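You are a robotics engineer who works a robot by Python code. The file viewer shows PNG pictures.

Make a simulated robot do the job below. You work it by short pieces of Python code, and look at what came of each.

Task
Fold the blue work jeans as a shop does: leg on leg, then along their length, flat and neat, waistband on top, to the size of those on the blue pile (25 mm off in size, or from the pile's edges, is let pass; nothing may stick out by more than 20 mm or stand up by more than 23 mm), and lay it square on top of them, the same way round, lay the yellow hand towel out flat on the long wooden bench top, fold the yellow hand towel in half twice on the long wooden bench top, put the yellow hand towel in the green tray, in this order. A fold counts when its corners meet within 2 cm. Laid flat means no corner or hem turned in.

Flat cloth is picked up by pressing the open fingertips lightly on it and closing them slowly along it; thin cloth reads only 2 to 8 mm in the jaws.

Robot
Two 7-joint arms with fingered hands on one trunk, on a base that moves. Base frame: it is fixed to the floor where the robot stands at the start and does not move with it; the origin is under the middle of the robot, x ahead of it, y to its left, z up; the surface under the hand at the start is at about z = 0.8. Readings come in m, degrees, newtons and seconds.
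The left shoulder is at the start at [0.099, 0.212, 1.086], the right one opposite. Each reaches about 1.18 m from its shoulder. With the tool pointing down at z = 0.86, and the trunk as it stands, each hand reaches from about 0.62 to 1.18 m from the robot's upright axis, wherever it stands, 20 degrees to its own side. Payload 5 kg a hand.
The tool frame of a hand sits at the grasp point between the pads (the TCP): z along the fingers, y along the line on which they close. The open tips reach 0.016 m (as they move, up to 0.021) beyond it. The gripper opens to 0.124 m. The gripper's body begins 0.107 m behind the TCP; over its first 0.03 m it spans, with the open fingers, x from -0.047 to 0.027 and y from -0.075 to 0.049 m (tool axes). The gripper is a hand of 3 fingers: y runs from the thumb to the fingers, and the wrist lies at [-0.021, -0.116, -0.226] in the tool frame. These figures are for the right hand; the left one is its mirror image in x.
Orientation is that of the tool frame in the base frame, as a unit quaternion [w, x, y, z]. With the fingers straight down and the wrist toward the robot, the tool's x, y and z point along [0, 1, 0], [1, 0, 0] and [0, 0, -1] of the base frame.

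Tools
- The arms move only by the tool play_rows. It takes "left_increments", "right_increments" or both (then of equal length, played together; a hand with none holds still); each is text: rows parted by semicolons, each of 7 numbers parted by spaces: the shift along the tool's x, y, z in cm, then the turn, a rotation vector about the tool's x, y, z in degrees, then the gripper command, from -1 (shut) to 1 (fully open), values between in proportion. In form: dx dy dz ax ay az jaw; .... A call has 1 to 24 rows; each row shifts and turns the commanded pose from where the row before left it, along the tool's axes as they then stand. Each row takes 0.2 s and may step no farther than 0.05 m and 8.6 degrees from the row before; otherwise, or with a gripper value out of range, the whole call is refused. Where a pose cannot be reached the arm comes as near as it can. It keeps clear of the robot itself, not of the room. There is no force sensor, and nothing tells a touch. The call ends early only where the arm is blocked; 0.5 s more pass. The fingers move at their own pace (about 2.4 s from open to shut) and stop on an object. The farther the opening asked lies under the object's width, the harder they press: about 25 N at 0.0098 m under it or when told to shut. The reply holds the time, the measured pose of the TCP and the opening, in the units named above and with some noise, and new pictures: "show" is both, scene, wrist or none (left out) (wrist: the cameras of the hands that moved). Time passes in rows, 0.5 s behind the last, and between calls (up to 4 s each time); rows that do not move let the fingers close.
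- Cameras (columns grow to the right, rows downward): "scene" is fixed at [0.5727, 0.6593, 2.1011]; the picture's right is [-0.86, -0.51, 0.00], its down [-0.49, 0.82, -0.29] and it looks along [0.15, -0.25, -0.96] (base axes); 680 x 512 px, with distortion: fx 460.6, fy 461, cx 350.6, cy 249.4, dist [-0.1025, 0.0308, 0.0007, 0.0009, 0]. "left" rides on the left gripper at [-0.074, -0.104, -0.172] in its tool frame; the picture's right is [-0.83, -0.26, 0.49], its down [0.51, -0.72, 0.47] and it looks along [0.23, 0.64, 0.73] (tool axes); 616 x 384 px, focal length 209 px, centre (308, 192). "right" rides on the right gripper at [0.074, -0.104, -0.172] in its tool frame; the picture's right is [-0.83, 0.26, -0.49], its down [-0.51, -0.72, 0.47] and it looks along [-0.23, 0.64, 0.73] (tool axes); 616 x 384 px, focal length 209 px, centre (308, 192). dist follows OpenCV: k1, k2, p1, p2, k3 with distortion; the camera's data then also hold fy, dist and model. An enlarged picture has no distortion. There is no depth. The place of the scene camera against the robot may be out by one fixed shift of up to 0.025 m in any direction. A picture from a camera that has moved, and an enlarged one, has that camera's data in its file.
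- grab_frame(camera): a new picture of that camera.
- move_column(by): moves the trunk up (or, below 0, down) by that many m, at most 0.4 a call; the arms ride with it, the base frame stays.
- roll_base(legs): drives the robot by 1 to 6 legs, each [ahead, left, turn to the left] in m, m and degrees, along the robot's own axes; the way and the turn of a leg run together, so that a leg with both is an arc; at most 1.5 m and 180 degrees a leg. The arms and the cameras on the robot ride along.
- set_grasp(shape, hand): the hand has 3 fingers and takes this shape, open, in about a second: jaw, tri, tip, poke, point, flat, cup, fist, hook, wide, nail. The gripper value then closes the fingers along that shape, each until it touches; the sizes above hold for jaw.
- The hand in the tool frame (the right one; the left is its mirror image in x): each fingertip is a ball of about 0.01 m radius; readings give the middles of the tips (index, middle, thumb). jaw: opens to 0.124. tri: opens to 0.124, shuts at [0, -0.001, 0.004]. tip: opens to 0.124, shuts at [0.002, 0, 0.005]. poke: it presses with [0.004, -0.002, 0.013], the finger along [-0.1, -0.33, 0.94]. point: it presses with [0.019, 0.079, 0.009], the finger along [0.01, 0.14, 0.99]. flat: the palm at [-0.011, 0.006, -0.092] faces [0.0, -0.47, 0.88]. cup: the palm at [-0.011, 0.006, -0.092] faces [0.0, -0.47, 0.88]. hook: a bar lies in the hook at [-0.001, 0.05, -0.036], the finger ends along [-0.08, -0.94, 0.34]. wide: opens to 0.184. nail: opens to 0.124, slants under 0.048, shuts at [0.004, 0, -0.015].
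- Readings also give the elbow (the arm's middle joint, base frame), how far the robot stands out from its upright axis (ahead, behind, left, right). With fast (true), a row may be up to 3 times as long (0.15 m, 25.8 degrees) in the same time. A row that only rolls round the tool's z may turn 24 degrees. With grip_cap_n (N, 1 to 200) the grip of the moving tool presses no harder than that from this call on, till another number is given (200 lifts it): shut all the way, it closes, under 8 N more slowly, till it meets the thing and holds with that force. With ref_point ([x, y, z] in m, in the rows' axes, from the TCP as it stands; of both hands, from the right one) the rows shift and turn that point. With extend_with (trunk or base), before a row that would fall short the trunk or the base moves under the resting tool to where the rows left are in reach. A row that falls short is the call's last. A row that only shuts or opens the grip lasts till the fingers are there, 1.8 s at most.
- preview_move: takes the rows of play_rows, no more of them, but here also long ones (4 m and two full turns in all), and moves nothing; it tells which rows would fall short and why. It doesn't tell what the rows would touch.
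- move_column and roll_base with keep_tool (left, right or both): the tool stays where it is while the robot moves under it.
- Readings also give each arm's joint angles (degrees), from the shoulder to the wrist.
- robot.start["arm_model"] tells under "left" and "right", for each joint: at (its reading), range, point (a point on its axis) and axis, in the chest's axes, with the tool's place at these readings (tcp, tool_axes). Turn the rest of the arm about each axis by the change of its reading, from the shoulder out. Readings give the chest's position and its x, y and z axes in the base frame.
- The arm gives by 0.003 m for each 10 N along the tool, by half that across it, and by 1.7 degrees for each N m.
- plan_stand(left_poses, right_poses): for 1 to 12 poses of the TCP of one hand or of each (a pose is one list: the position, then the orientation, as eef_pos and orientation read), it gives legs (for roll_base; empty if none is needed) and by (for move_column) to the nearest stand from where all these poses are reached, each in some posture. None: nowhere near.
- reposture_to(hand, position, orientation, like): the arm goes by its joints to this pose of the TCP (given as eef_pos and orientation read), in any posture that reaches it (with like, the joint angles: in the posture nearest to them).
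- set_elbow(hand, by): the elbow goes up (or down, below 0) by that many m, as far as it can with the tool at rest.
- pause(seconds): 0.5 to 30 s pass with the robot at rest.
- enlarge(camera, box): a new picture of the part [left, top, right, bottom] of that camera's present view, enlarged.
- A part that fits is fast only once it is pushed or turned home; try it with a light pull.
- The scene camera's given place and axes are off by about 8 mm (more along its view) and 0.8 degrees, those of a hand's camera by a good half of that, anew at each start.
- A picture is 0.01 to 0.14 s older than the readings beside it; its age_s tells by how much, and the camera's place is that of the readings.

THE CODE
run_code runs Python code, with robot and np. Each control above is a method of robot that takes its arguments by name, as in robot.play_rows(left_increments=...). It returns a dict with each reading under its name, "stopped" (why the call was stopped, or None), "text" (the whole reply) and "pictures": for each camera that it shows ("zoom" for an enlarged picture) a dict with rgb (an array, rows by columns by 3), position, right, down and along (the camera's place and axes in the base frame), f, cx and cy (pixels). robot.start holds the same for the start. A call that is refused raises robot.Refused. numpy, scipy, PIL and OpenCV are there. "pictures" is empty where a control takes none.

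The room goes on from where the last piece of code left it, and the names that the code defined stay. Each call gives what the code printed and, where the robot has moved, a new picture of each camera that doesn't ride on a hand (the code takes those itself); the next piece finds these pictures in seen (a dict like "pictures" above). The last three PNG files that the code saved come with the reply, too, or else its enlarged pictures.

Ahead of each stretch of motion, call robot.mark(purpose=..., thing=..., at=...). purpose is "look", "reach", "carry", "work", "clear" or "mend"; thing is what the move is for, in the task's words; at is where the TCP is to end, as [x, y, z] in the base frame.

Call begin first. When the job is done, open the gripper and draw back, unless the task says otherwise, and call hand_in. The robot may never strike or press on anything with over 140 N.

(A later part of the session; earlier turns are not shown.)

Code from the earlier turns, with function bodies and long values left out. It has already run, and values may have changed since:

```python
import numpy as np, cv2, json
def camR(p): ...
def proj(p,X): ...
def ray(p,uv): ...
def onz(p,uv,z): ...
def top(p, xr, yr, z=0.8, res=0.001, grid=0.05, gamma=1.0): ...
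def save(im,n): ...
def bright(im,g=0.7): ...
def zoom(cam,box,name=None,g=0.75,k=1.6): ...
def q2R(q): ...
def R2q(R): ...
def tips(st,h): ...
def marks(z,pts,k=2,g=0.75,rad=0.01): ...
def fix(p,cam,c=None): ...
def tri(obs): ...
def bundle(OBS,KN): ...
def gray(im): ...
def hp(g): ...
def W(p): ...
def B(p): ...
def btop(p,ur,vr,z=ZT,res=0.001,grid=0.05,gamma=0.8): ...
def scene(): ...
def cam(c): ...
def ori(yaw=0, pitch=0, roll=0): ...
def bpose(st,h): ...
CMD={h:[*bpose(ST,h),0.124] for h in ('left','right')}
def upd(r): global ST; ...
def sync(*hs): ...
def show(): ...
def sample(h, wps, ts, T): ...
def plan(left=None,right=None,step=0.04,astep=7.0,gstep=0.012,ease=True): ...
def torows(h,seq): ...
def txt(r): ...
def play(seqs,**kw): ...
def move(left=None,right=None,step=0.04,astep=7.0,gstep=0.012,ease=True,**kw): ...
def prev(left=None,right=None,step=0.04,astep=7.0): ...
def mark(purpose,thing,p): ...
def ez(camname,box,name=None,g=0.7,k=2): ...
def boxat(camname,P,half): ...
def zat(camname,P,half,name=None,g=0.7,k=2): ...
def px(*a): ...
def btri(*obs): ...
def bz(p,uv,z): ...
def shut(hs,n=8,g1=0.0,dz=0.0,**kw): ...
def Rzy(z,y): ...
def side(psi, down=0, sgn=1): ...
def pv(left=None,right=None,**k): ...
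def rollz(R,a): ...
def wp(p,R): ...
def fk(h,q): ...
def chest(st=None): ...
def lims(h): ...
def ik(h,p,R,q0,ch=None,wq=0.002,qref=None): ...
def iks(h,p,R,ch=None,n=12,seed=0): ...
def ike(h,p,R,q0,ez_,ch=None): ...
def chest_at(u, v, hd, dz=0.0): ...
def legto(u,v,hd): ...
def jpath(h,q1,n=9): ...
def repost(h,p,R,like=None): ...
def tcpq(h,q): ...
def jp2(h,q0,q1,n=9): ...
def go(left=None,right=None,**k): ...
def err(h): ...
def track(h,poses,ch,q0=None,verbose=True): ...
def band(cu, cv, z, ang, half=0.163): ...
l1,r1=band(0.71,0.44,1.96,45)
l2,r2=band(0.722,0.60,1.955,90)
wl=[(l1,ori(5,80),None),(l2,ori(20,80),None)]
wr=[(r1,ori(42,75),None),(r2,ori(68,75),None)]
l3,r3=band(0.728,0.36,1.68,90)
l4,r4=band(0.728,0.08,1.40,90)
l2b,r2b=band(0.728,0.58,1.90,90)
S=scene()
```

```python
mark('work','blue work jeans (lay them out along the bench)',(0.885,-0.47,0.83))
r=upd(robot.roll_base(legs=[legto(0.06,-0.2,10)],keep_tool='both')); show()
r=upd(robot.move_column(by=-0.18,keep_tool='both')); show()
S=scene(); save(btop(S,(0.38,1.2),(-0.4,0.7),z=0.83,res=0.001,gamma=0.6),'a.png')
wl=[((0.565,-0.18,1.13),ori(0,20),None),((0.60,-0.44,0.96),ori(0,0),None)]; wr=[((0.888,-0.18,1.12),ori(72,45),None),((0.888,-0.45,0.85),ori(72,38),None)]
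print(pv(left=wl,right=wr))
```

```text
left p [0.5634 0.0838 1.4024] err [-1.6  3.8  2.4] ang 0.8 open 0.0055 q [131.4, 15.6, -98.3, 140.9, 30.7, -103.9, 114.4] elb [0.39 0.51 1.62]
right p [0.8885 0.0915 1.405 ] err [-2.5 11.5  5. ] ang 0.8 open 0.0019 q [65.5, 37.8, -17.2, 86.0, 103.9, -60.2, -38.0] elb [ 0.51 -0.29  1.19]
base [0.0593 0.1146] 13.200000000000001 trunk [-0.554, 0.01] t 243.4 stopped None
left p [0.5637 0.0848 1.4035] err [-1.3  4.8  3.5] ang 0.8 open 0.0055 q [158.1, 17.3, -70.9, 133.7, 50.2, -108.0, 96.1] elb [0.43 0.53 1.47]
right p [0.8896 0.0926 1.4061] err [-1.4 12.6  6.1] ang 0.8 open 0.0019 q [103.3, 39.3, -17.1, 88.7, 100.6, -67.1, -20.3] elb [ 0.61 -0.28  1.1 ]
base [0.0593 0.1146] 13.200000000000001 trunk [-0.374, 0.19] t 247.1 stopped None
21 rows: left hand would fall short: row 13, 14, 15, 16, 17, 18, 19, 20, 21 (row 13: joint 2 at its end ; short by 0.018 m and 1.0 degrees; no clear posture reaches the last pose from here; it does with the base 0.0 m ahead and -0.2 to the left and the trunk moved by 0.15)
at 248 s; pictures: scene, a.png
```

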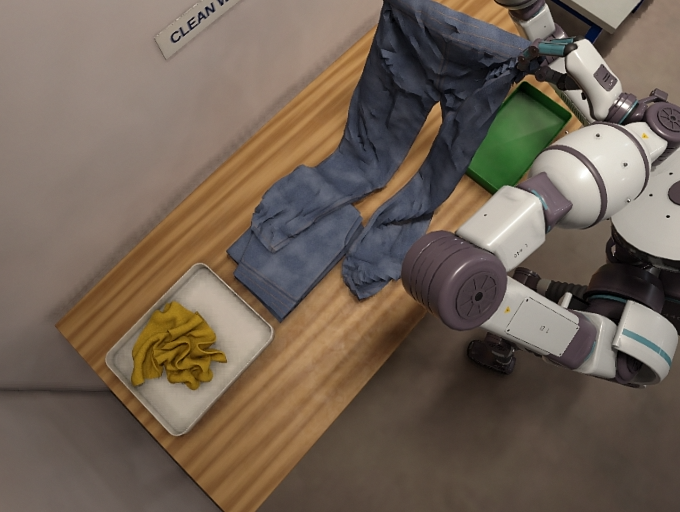

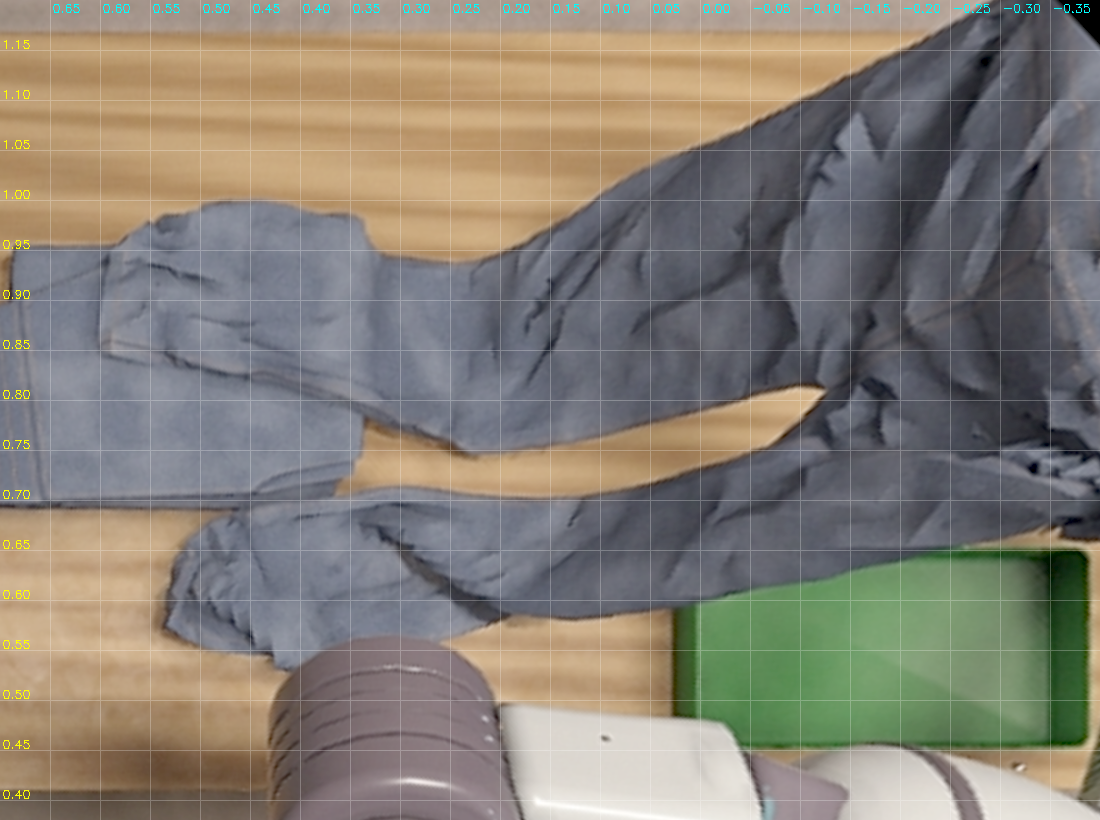

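```python
wl=[((0.572,-0.17,1.16),ori(-30,15),None)]; wr=[((0.892,-0.18,1.155),ori(72,45),None)]
ok=go(left=wl,right=wr,step=0.035); show()
if ok:
    r=upd(robot.roll_base(legs=[legto(0.05,-0.25,8)],keep_tool='both')); show()
    S=scene(); save(btop(S,(0.38,1.2),(-0.5,0.7),z=0.81,res=0.001,gamma=0.6),'a.png')
    wl=[((0.585,-0.45,0.95),ori(-30,0),None)]; wr=[((0.888,-0.45,0.85),ori(72,38),None)]
    print(pv(left=wl,right=wr))
```

```text
left p [ 0.5772 -0.1663  1.1632] err [5.2 3.7 3.2] ang 1.1 open 0.004 q [149.5, -4.2, -85.4, 114.5, 63.4, -73.0, 88.4] elb [0.52 0.37 1.4 ]
right p [ 0.8946 -0.168   1.1599] err [ 2.6 12.   4.9] ang 0.7 open 0.0019 q [70.5, 52.9, 4.6, 83.4, 117.2, -79.1, -48.6] elb [ 0.48 -0.4   0.98]
base [0.0593 0.1146] 13.200000000000001 trunk [-0.374, 0.19] t 250.6 stopped None
left p [ 0.5761 -0.1569  1.1644] err [ 4.1 13.1  4.4] ang 1.6 open 0.0042 q [144.7, 52.5, -85.4, 141.0, 72.2, -63.7, 62.6] elb [0.34 0.37 1.31]
right p [ 0.8945 -0.156   1.1592] err [ 2.5 24.   4.2] ang 1.4 open 0.0019 q [86.4, 27.8, -24.5, 93.1, 91.0, -58.0, -29.3] elb [ 0.56 -0.59  0.96]
base [ 0.0526 -0.246 ] 8.5 trunk [-0.374, 0.189] t 258.5 stopped None
12 rows: every row is in reach
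at 259 s; pictures: scene, a.png
```

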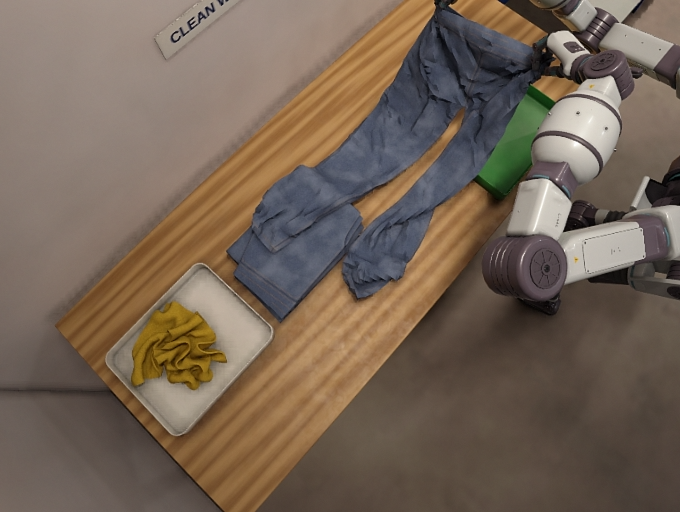

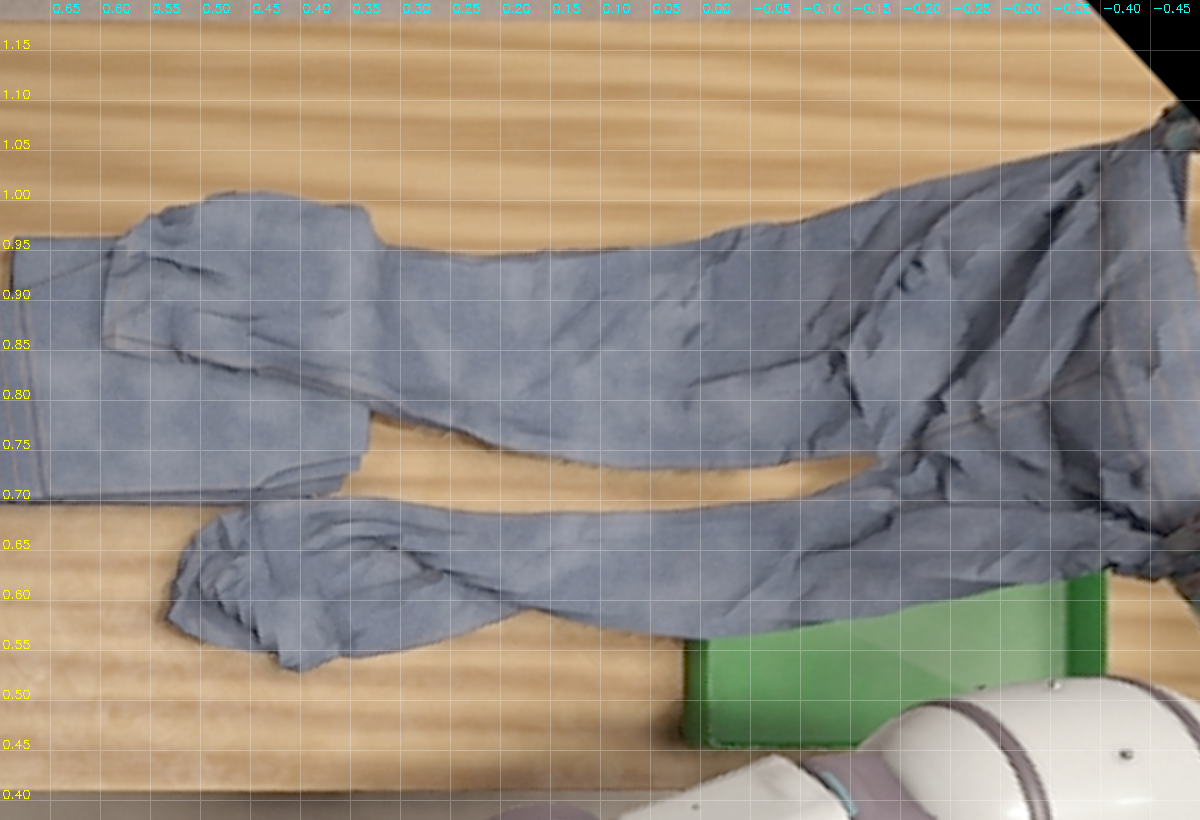

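```python
sync()
def save_top(ur,vr,name='a.png',z=0.81,res=0.001,gamma=0.6,src=None):
    save(btop(src or scene(),ur,vr,z=z,res=res,gamma=gamma),name)
wl=[((0.575,-0.32,1.02),ori(-30,8),None),((0.585,-0.445,0.92),ori(-30,0),None)]; wr=[((0.892,-0.32,1.0),ori(72,42),None),((0.89,-0.452,0.835),ori(75,38),None)]
ok=go(left=wl,right=wr,step=0.03); show()
save_top((0.38,1.2),(-0.6,0.7))
save(cv2.resize(bright(cam('right')['rgb'],0.6),None,fx=2,fy=2),'b.png')
save(cv2.resize(bright(cam('left')['rgb'],0.6),None,fx=2,fy=2),'c.png')
```

```text
left p [ 0.5856 -0.4431  0.9178] err [ 0.6  1.9 -2.2] ang 0.3 open 0.0042 q [127.1, 5.9, -99.3, 119.9, 53.1, -72.6, 84.4] elb [0.57 0.06 1.22]
right p [ 0.8911 -0.4515  0.8368] err [1.1 0.5 1.8] ang 0.3 open 0.0019 q [60.0, 39.8, -9.1, 76.8, 110.2, -73.0, -71.4] elb [ 0.41 -0.71  0.87]
base [ 0.0527 -0.2459] 8.5 trunk [-0.374, 0.189] t 262.8 stopped None
at 263 s; pictures: scene, a.png, b.png, c.png
```

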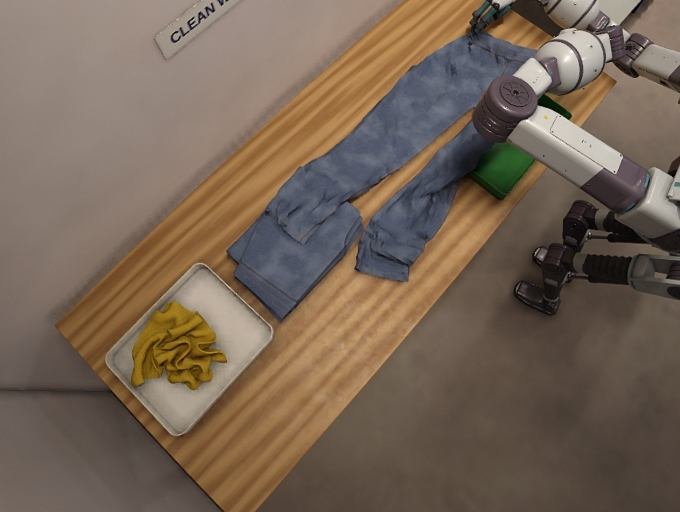

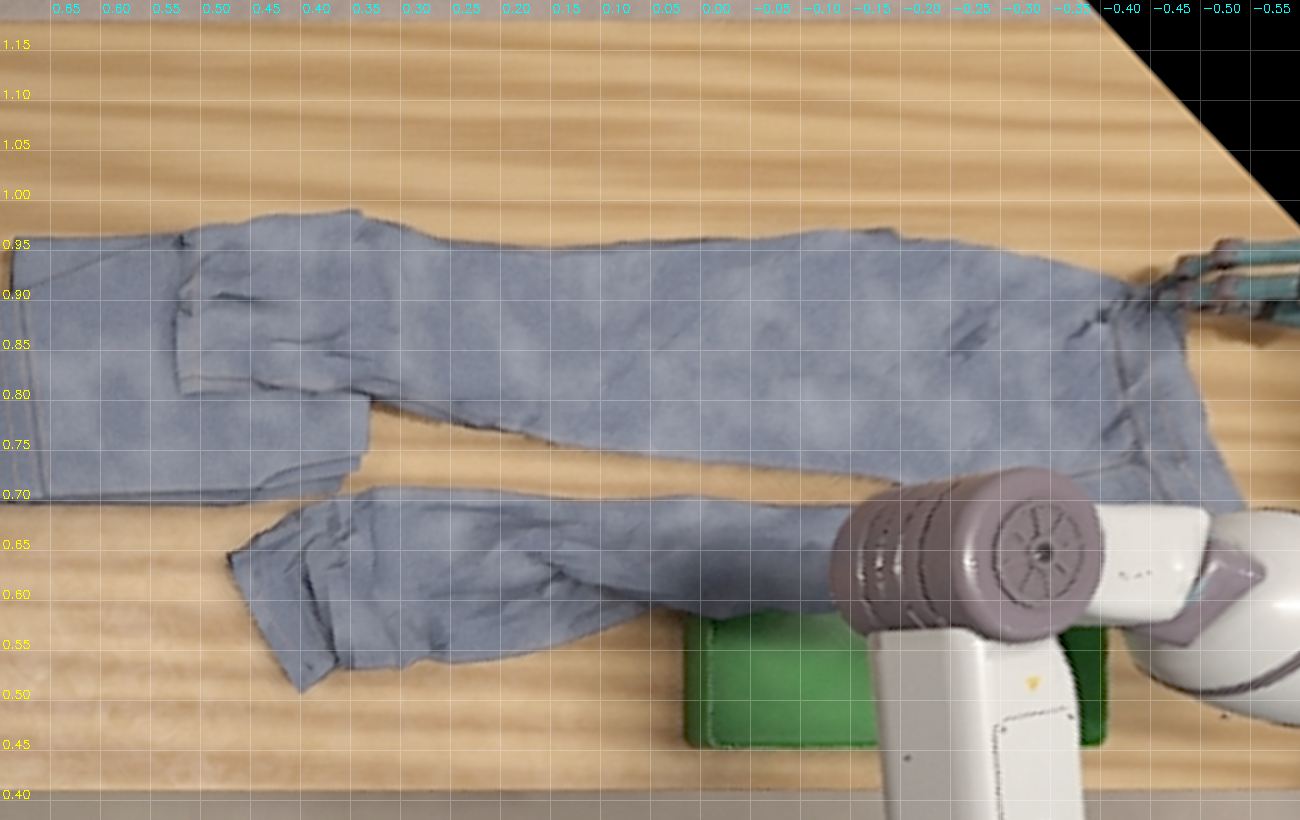

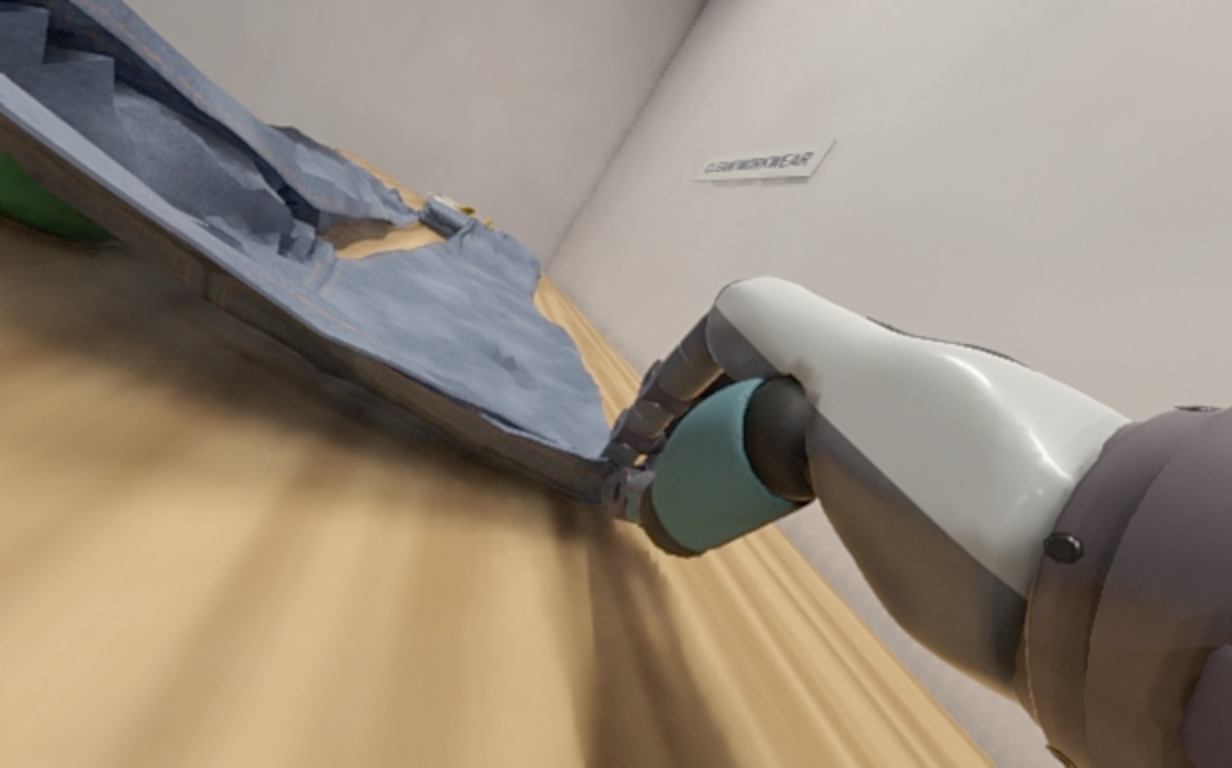

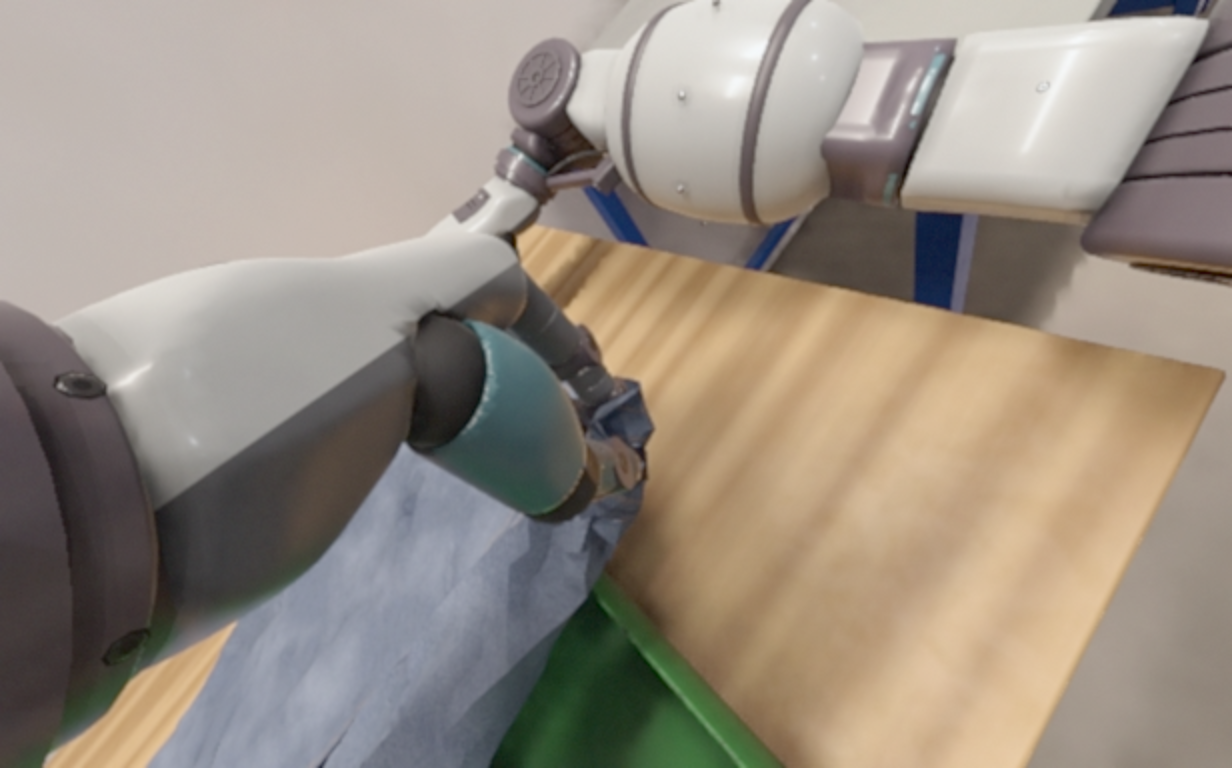

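```python
Za=ez('scene',[345,140,490,290],'a.png',g=0.55)
Zb=ez('right',[0,0,330,260],'b.png',g=0.6)
Zc=ez('scene',[420,0,560,110],'c.png',g=0.55)
```

```text
at 263 s; pictures: a.png, b.png, c.png
```

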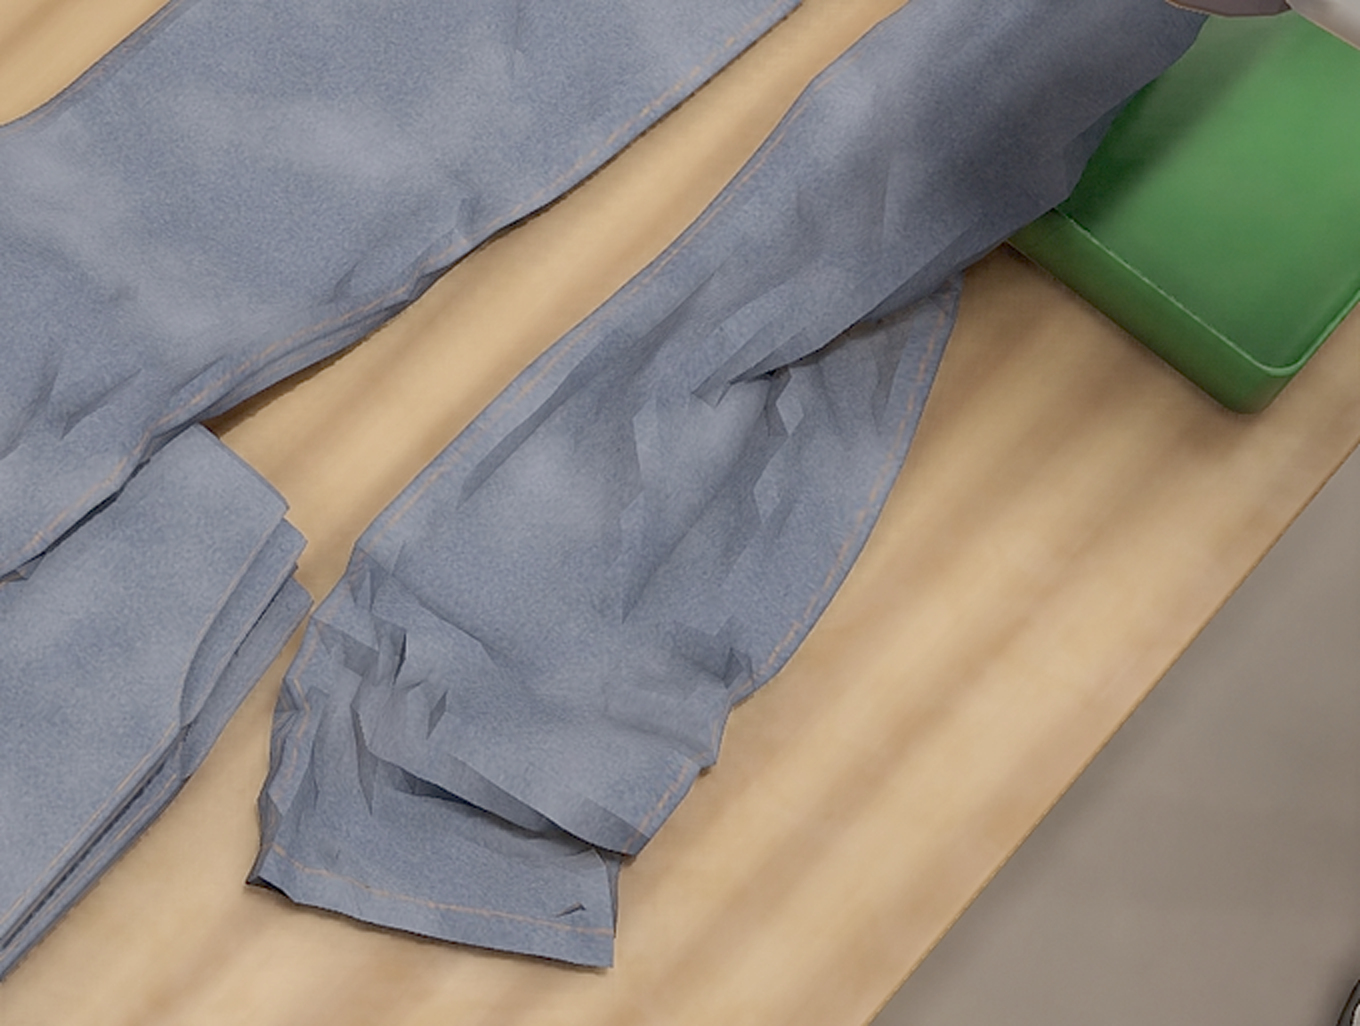

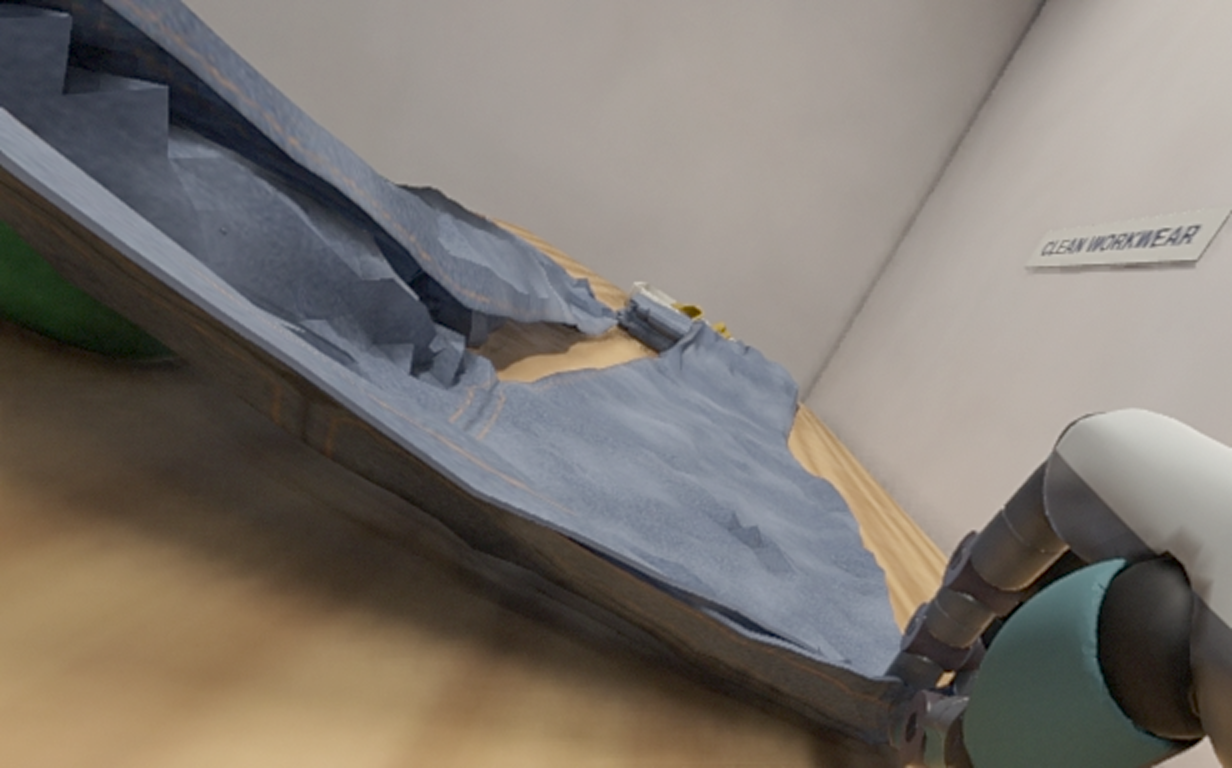

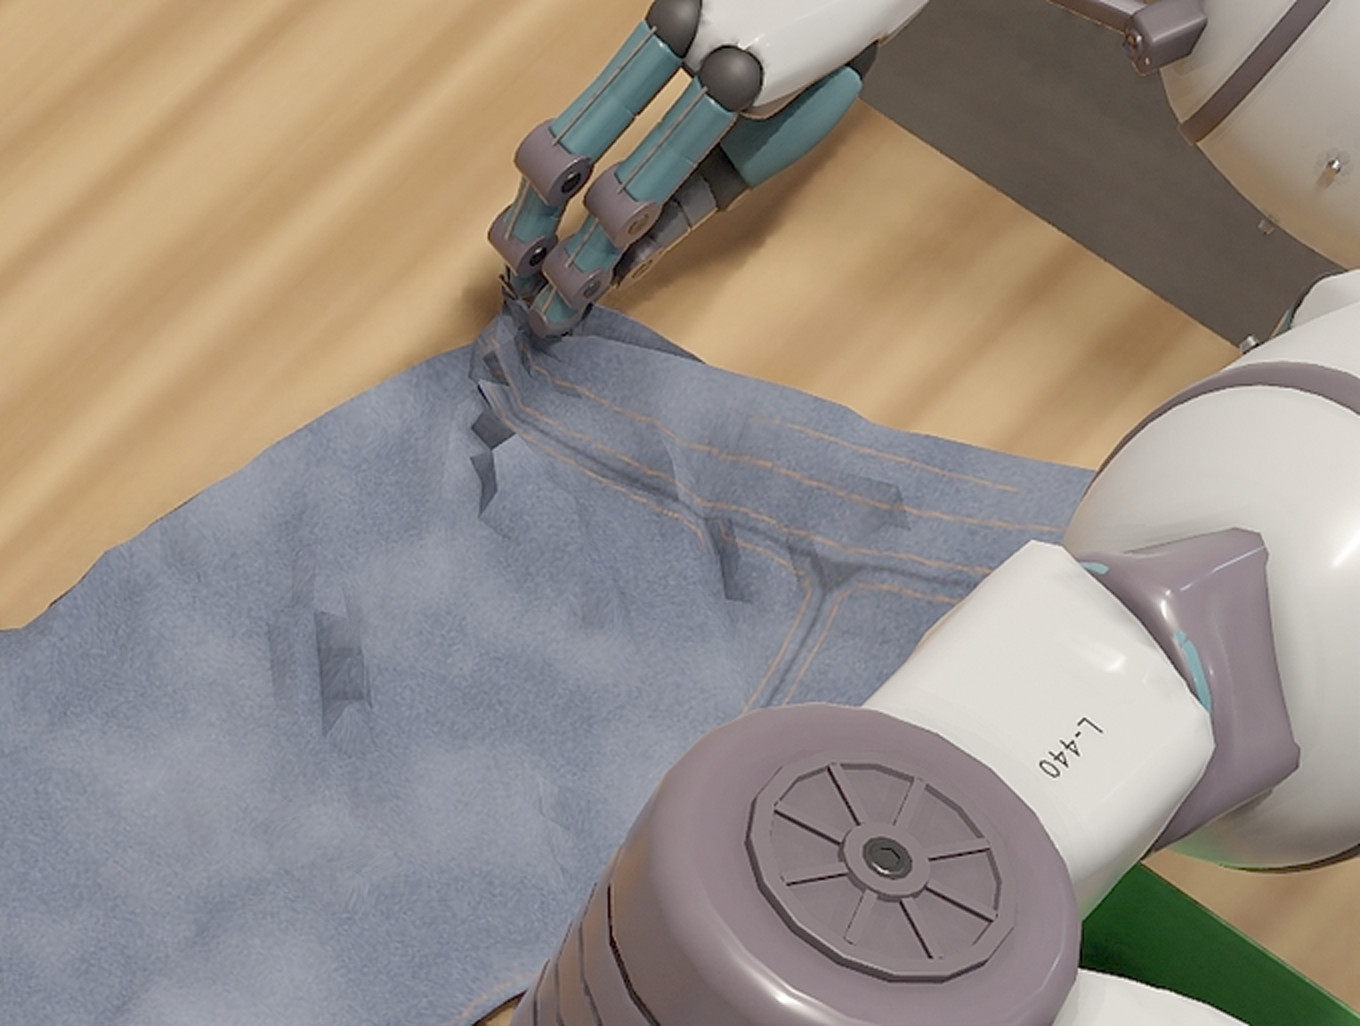

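```python
mark('clear','blue work jeans (far waist corner)',(0.8,-0.58,1.0))
Rr0=CMD['right'][1]; p=np.array([0.892,-0.452,0.829])
move(right=[(p,Rr0,0.0),(p,Rr0,0.024)],ease=False)
ok=go(right=[(p-0.045*Rr0[:,2],Rr0,0.03),((0.80,-0.62,1.05),ori(50,20),0.04)]); show()
wl=[((0.68,-0.45,0.935),ori(-50,0),None),((0.78,-0.452,0.90),ori(-70,0),None),((0.845,-0.455,0.84),ori(-75,-10),None)]
print(pv(left=wl))
save_top((0.38,1.1),(-0.65,0.0),res=0.0007)
```

```text
left p [ 0.5855 -0.445   0.9189] err [ 0.5  0.  -1.1] ang 0.3 open 0.0042 q [127.2, 5.9, -99.3, 119.9, 53.0, -72.6, 84.4] elb [0.57 0.06 1.22]
right p [ 0.8012 -0.619   1.0527] err [1.2 1.  2.7] ang 0.3 open 0.0382 q [47.6, 71.1, 5.6, 102.8, 103.5, -65.1, -30.1] elb [ 0.31 -0.88  1.04]
base [ 0.0527 -0.2459] 8.5 trunk [-0.374, 0.189] t 266.7 stopped None
9 rows: every row is in reach
at 267 s; pictures: scene, a.png
```

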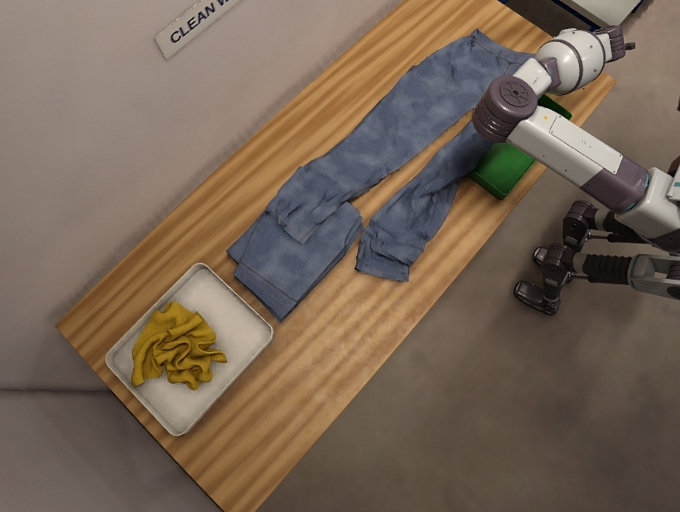

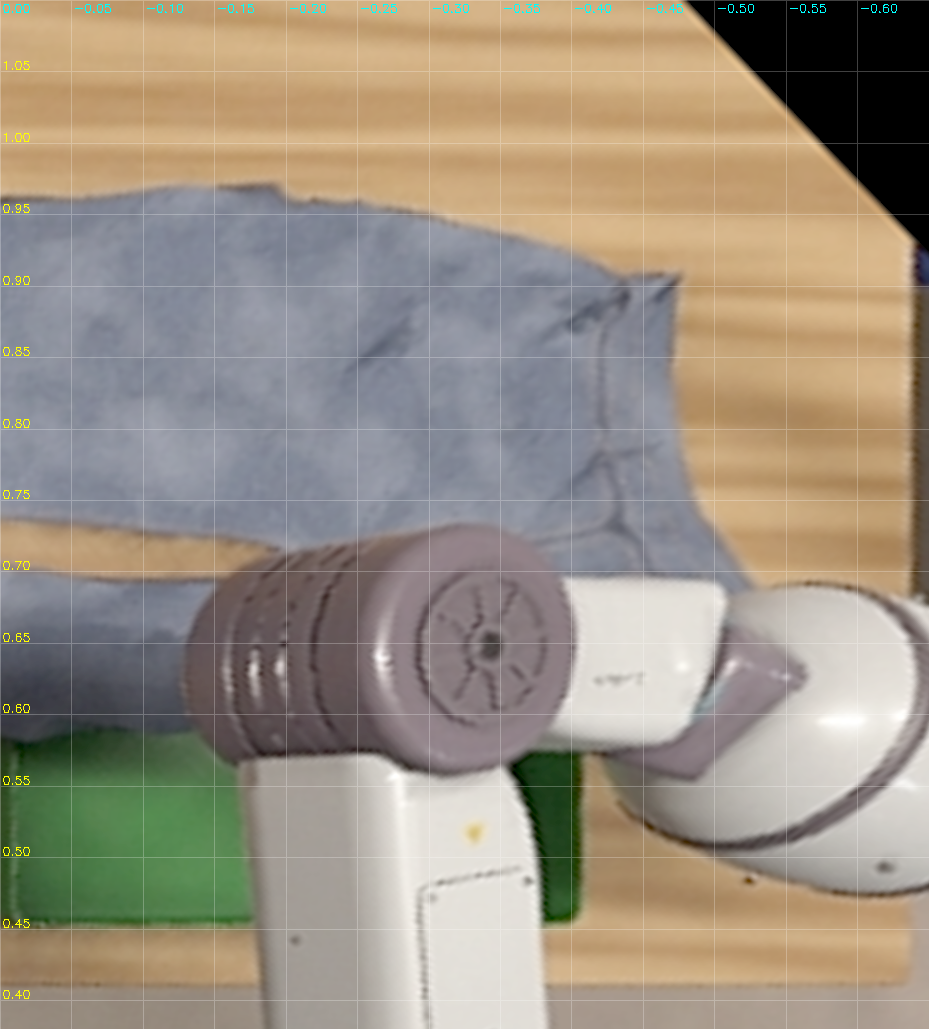

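```python
mark('work','blue work jeans (leg on leg)',wl[-1][0])
ok=go(left=wl,step=0.03); show()
save_top((0.38,1.1),(-0.65,0.6),res=0.001)
Zr=zat('right',(0.82,-0.42,0.82),0.16,'b.png',g=0.6)
```

```text
left p [ 0.8457 -0.4532  0.8405] err [0.7 1.8 0.5] ang 0.6 open 0.0042 q [115.1, -4.3, -94.0, 61.2, 95.6, -58.0, -20.7] elb [ 0.58 -0.03  1.13]
right p [ 0.8018 -0.6178  1.0526] err [1.8 2.2 2.6] ang 0.3 open 0.0382 q [47.2, 71.0, 5.7, 102.7, 103.5, -65.1, -30.4] elb [ 0.3  -0.88  1.04]
base [ 0.0526 -0.2459] 8.5 trunk [-0.374, 0.189] t 269.6 stopped None
at 270 s; pictures: scene, a.png, b.png
```

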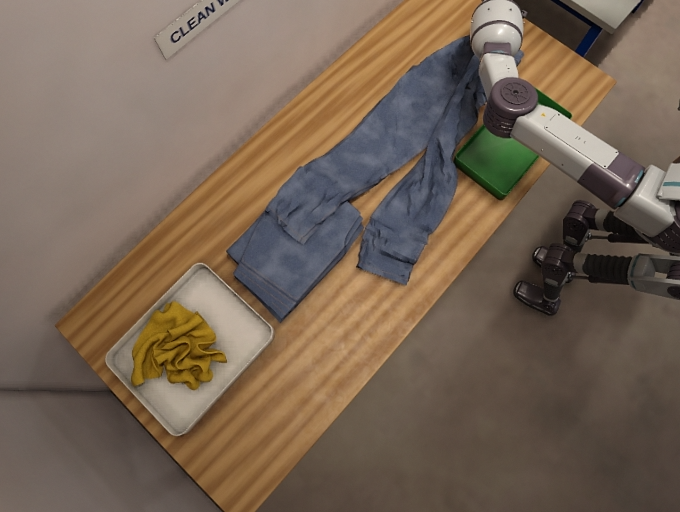

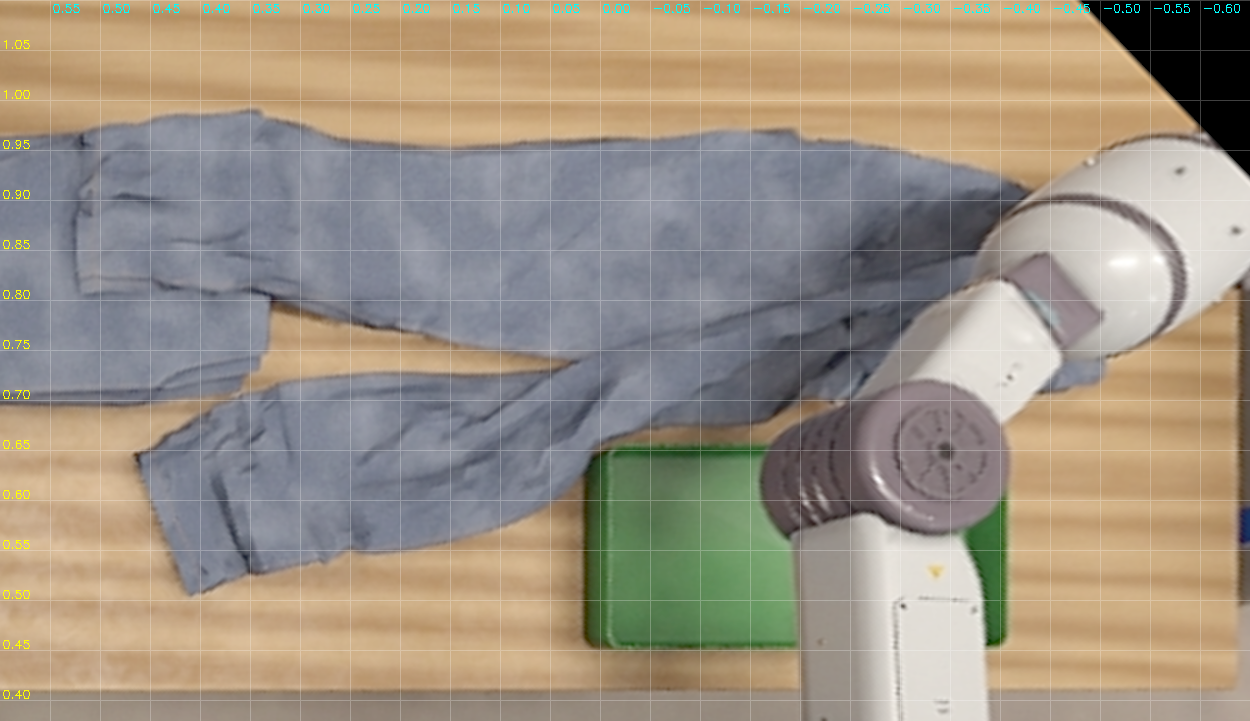

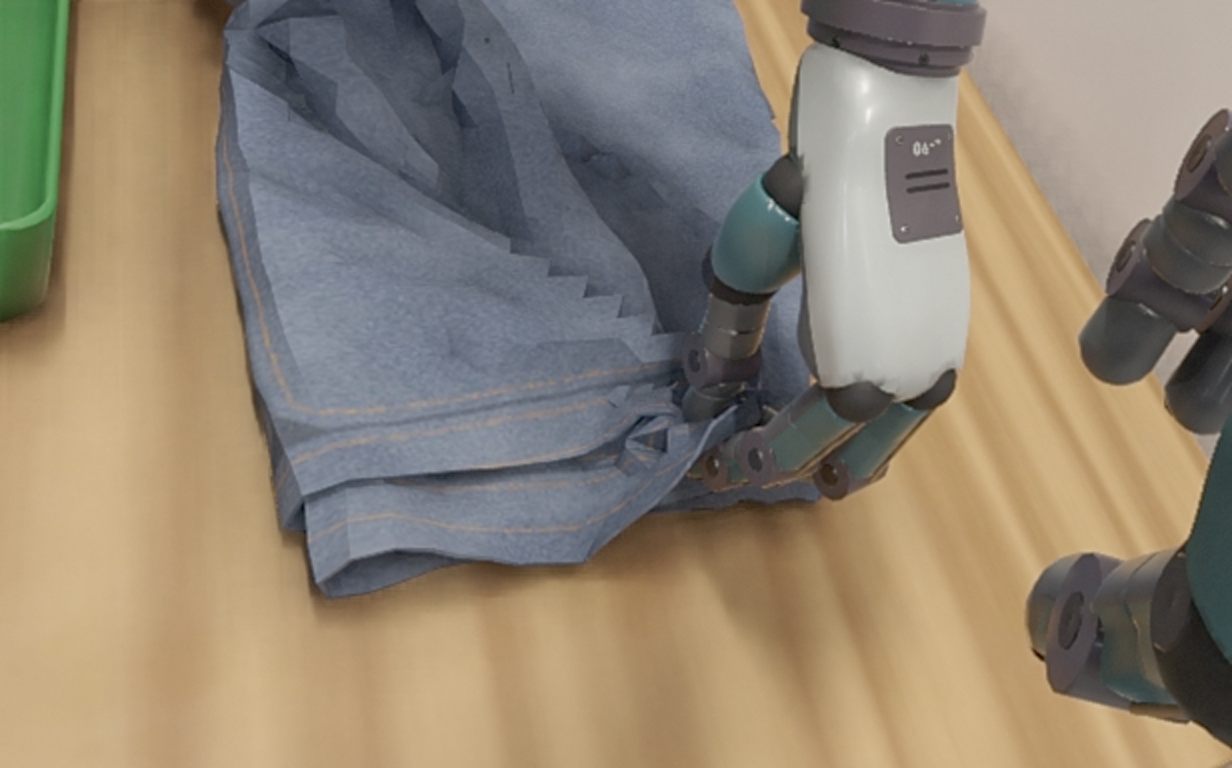

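```python
mark('clear','blue work jeans (near waist corner)',(0.75,-0.15,1.05))
R=CMD['left'][1]; p=np.array([0.852,-0.455,0.832])
move(left=[(p,R,0.0),(p,R,0.03)],ease=False)
ok=go(left=[(p+[0,0.01,0.07],R,0.04),((0.70,0.08,1.05),ori(-40,5),0.05)]); show()
save_top((0.6,1.0),(-0.56,-0.05),res=0.0005,src=zat('scene',(0.82,-0.33,0.82),0.2))
Zr=zat('right',(0.84,-0.44,0.82),0.09,'b.png',g=0.6)
Zs=zat('scene',(0.84,-0.43,0.82),0.1,'c.png',g=0.6)
```

```text
left p [0.7017 0.0797 1.0476] err [ 1.7 -0.3 -2.4] ang 0.4 open 0.0496 q [126.5, 67.8, -86.3, 115.4, 95.7, -54.8, -0.6] elb [0.25 0.43 1.21]
right p [ 0.8018 -0.6196  1.0514] err [1.8 0.4 1.4] ang 0.3 open 0.0382 q [47.1, 70.9, 5.7, 102.7, 103.4, -65.0, -30.4] elb [ 0.3  -0.88  1.04]
base [ 0.0527 -0.246 ] 8.5 trunk [-0.374, 0.189] t 276.9 stopped None
at 277 s; pictures: scene, a.png, b.png, c.png
```

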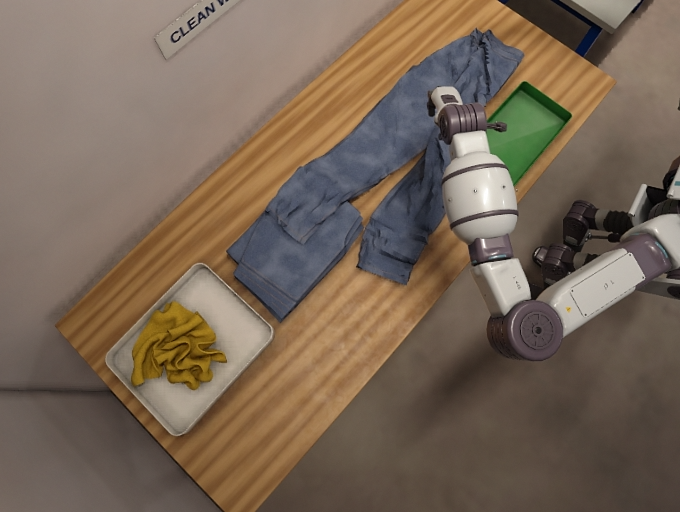

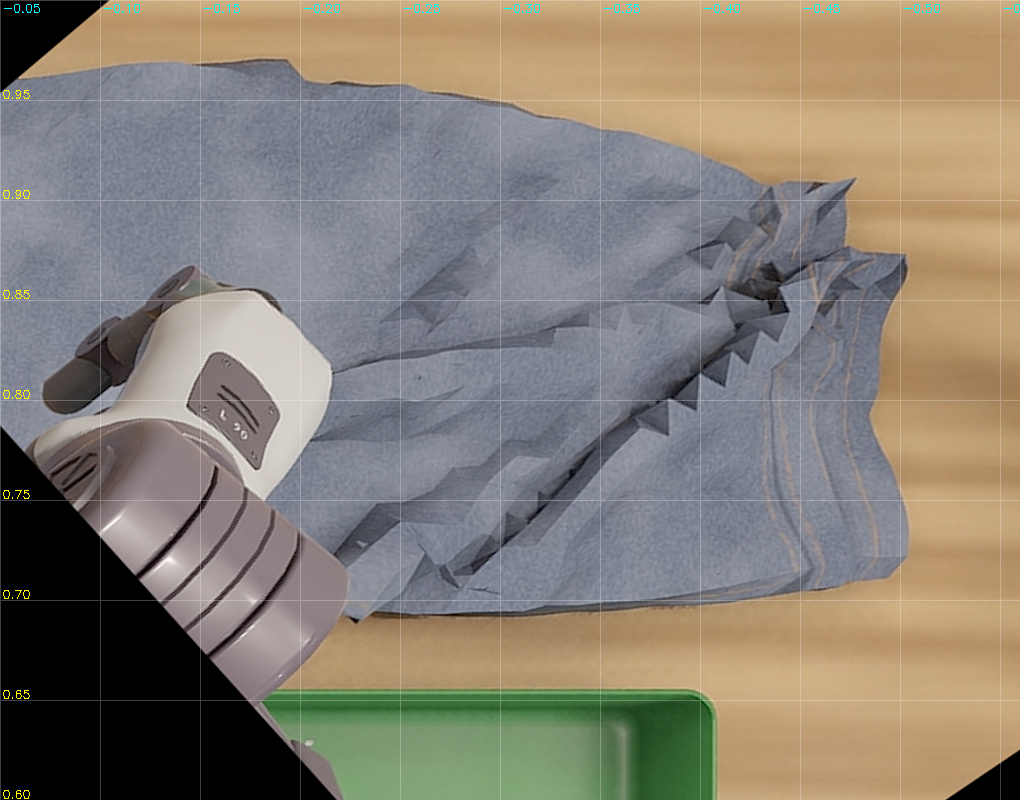

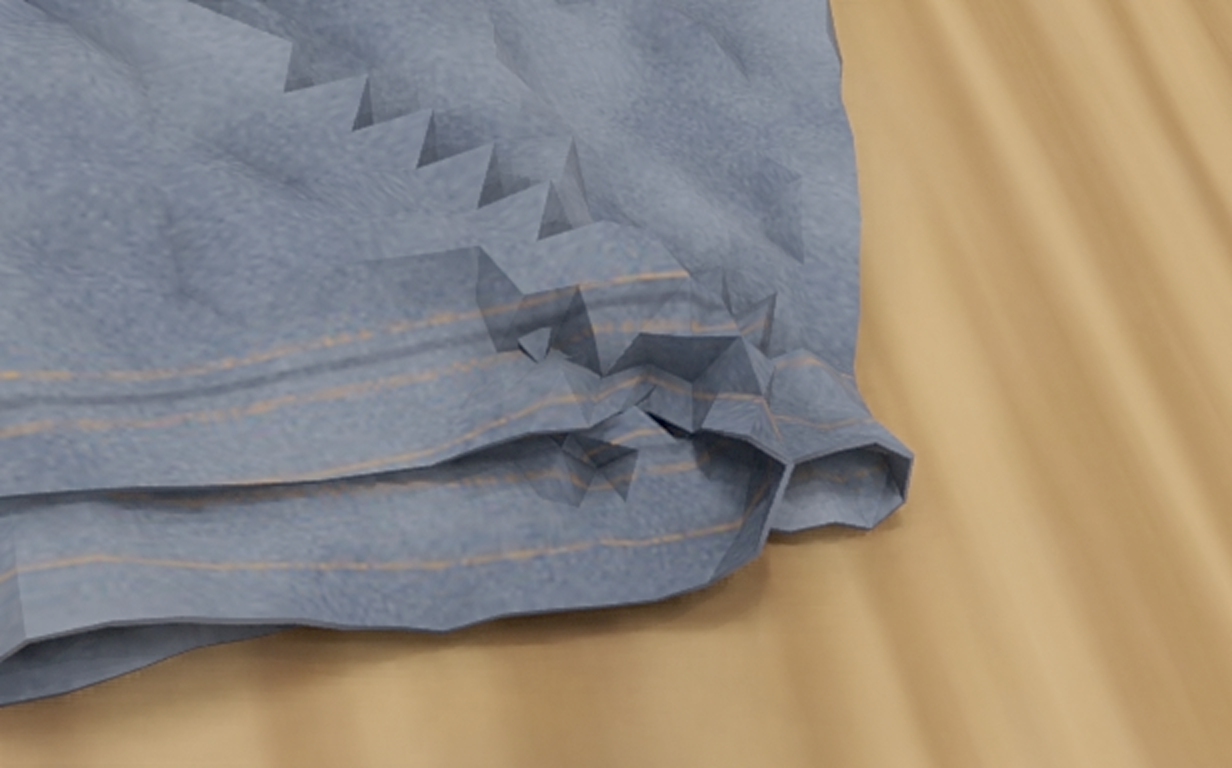

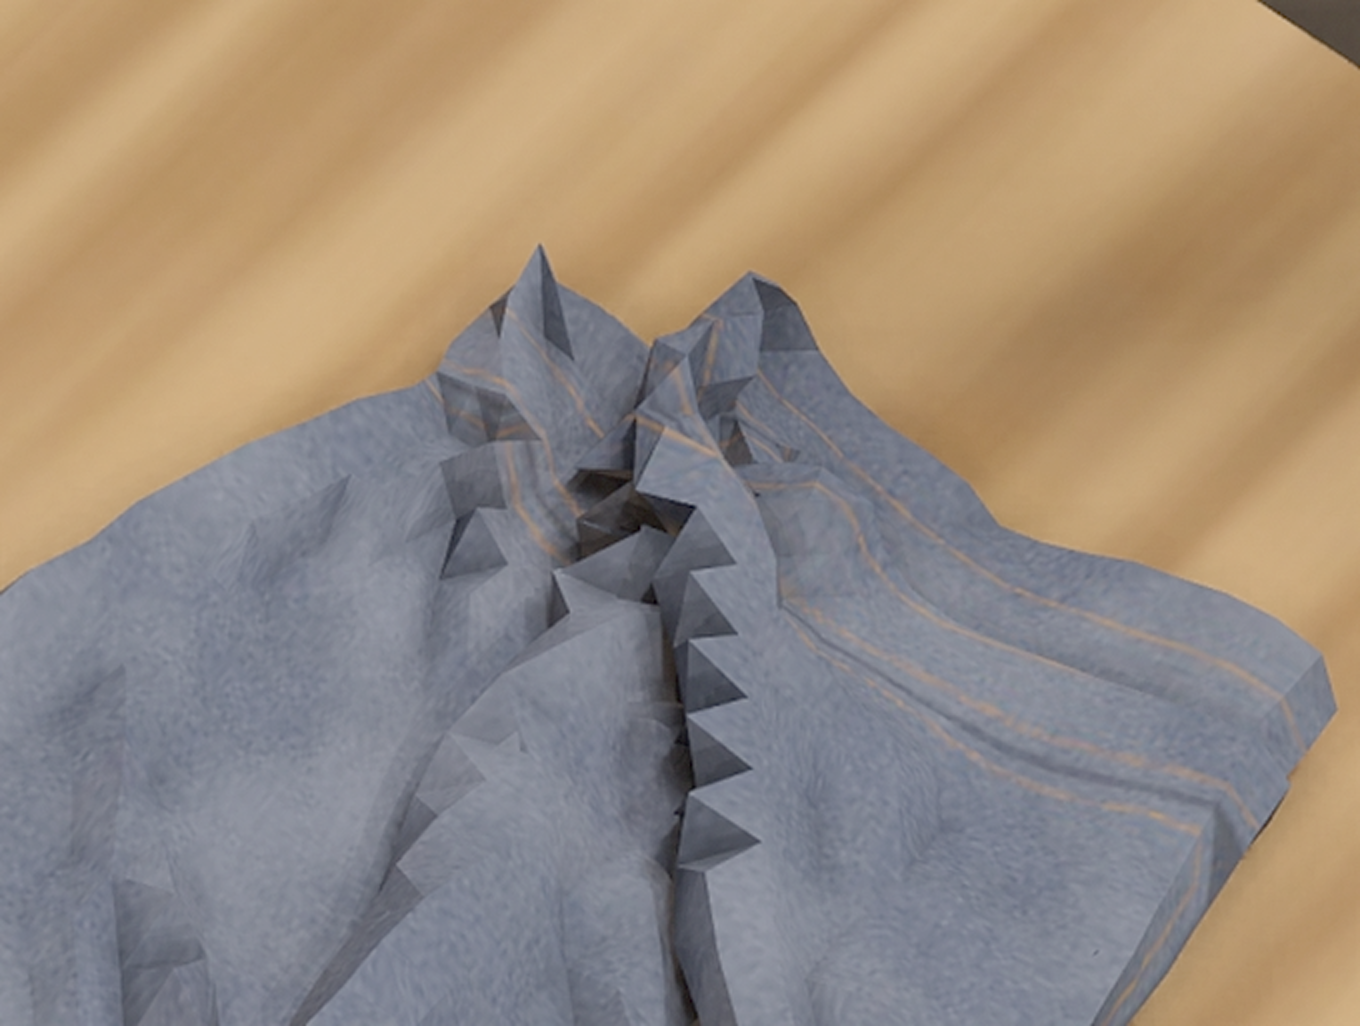

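```python
mark('reach','blue work jeans (hem and hip)',(0.78,-0.4,1.05))
r=upd(robot.roll_base(legs=[legto(0.03,0.12,0)])); sync(); show()
save_top((0.4,1.1),(-0.6,0.7),res=0.001)
Zs=zat('scene',(0.88,0.47,0.85),0.13,'b.png',g=0.6)
Zl=zat('left',(0.88,0.47,0.85),0.15,'c.png',g=0.6)
```

```text
left p [0.7188 0.3477 1.048 ] err [0. 0. 0.] ang 0.0 open 0.0496 q [126.5, 67.9, -86.3, 115.4, 95.8, -54.8, -0.5] elb [0.33 0.77 1.21]
right p [ 0.7143 -0.3579  1.0525] err [0. 0. 0.] ang 0.0 open 0.0382 q [47.1, 70.9, 5.7, 102.7, 103.4, -65.0, -30.4] elb [ 0.18 -0.54  1.04]
base [0.0312 0.1272] -0.1999999999999993 trunk [-0.377, 0.187] t 280.8 stopped None
at 281 s; pictures: scene, a.png, b.png, c.png
```

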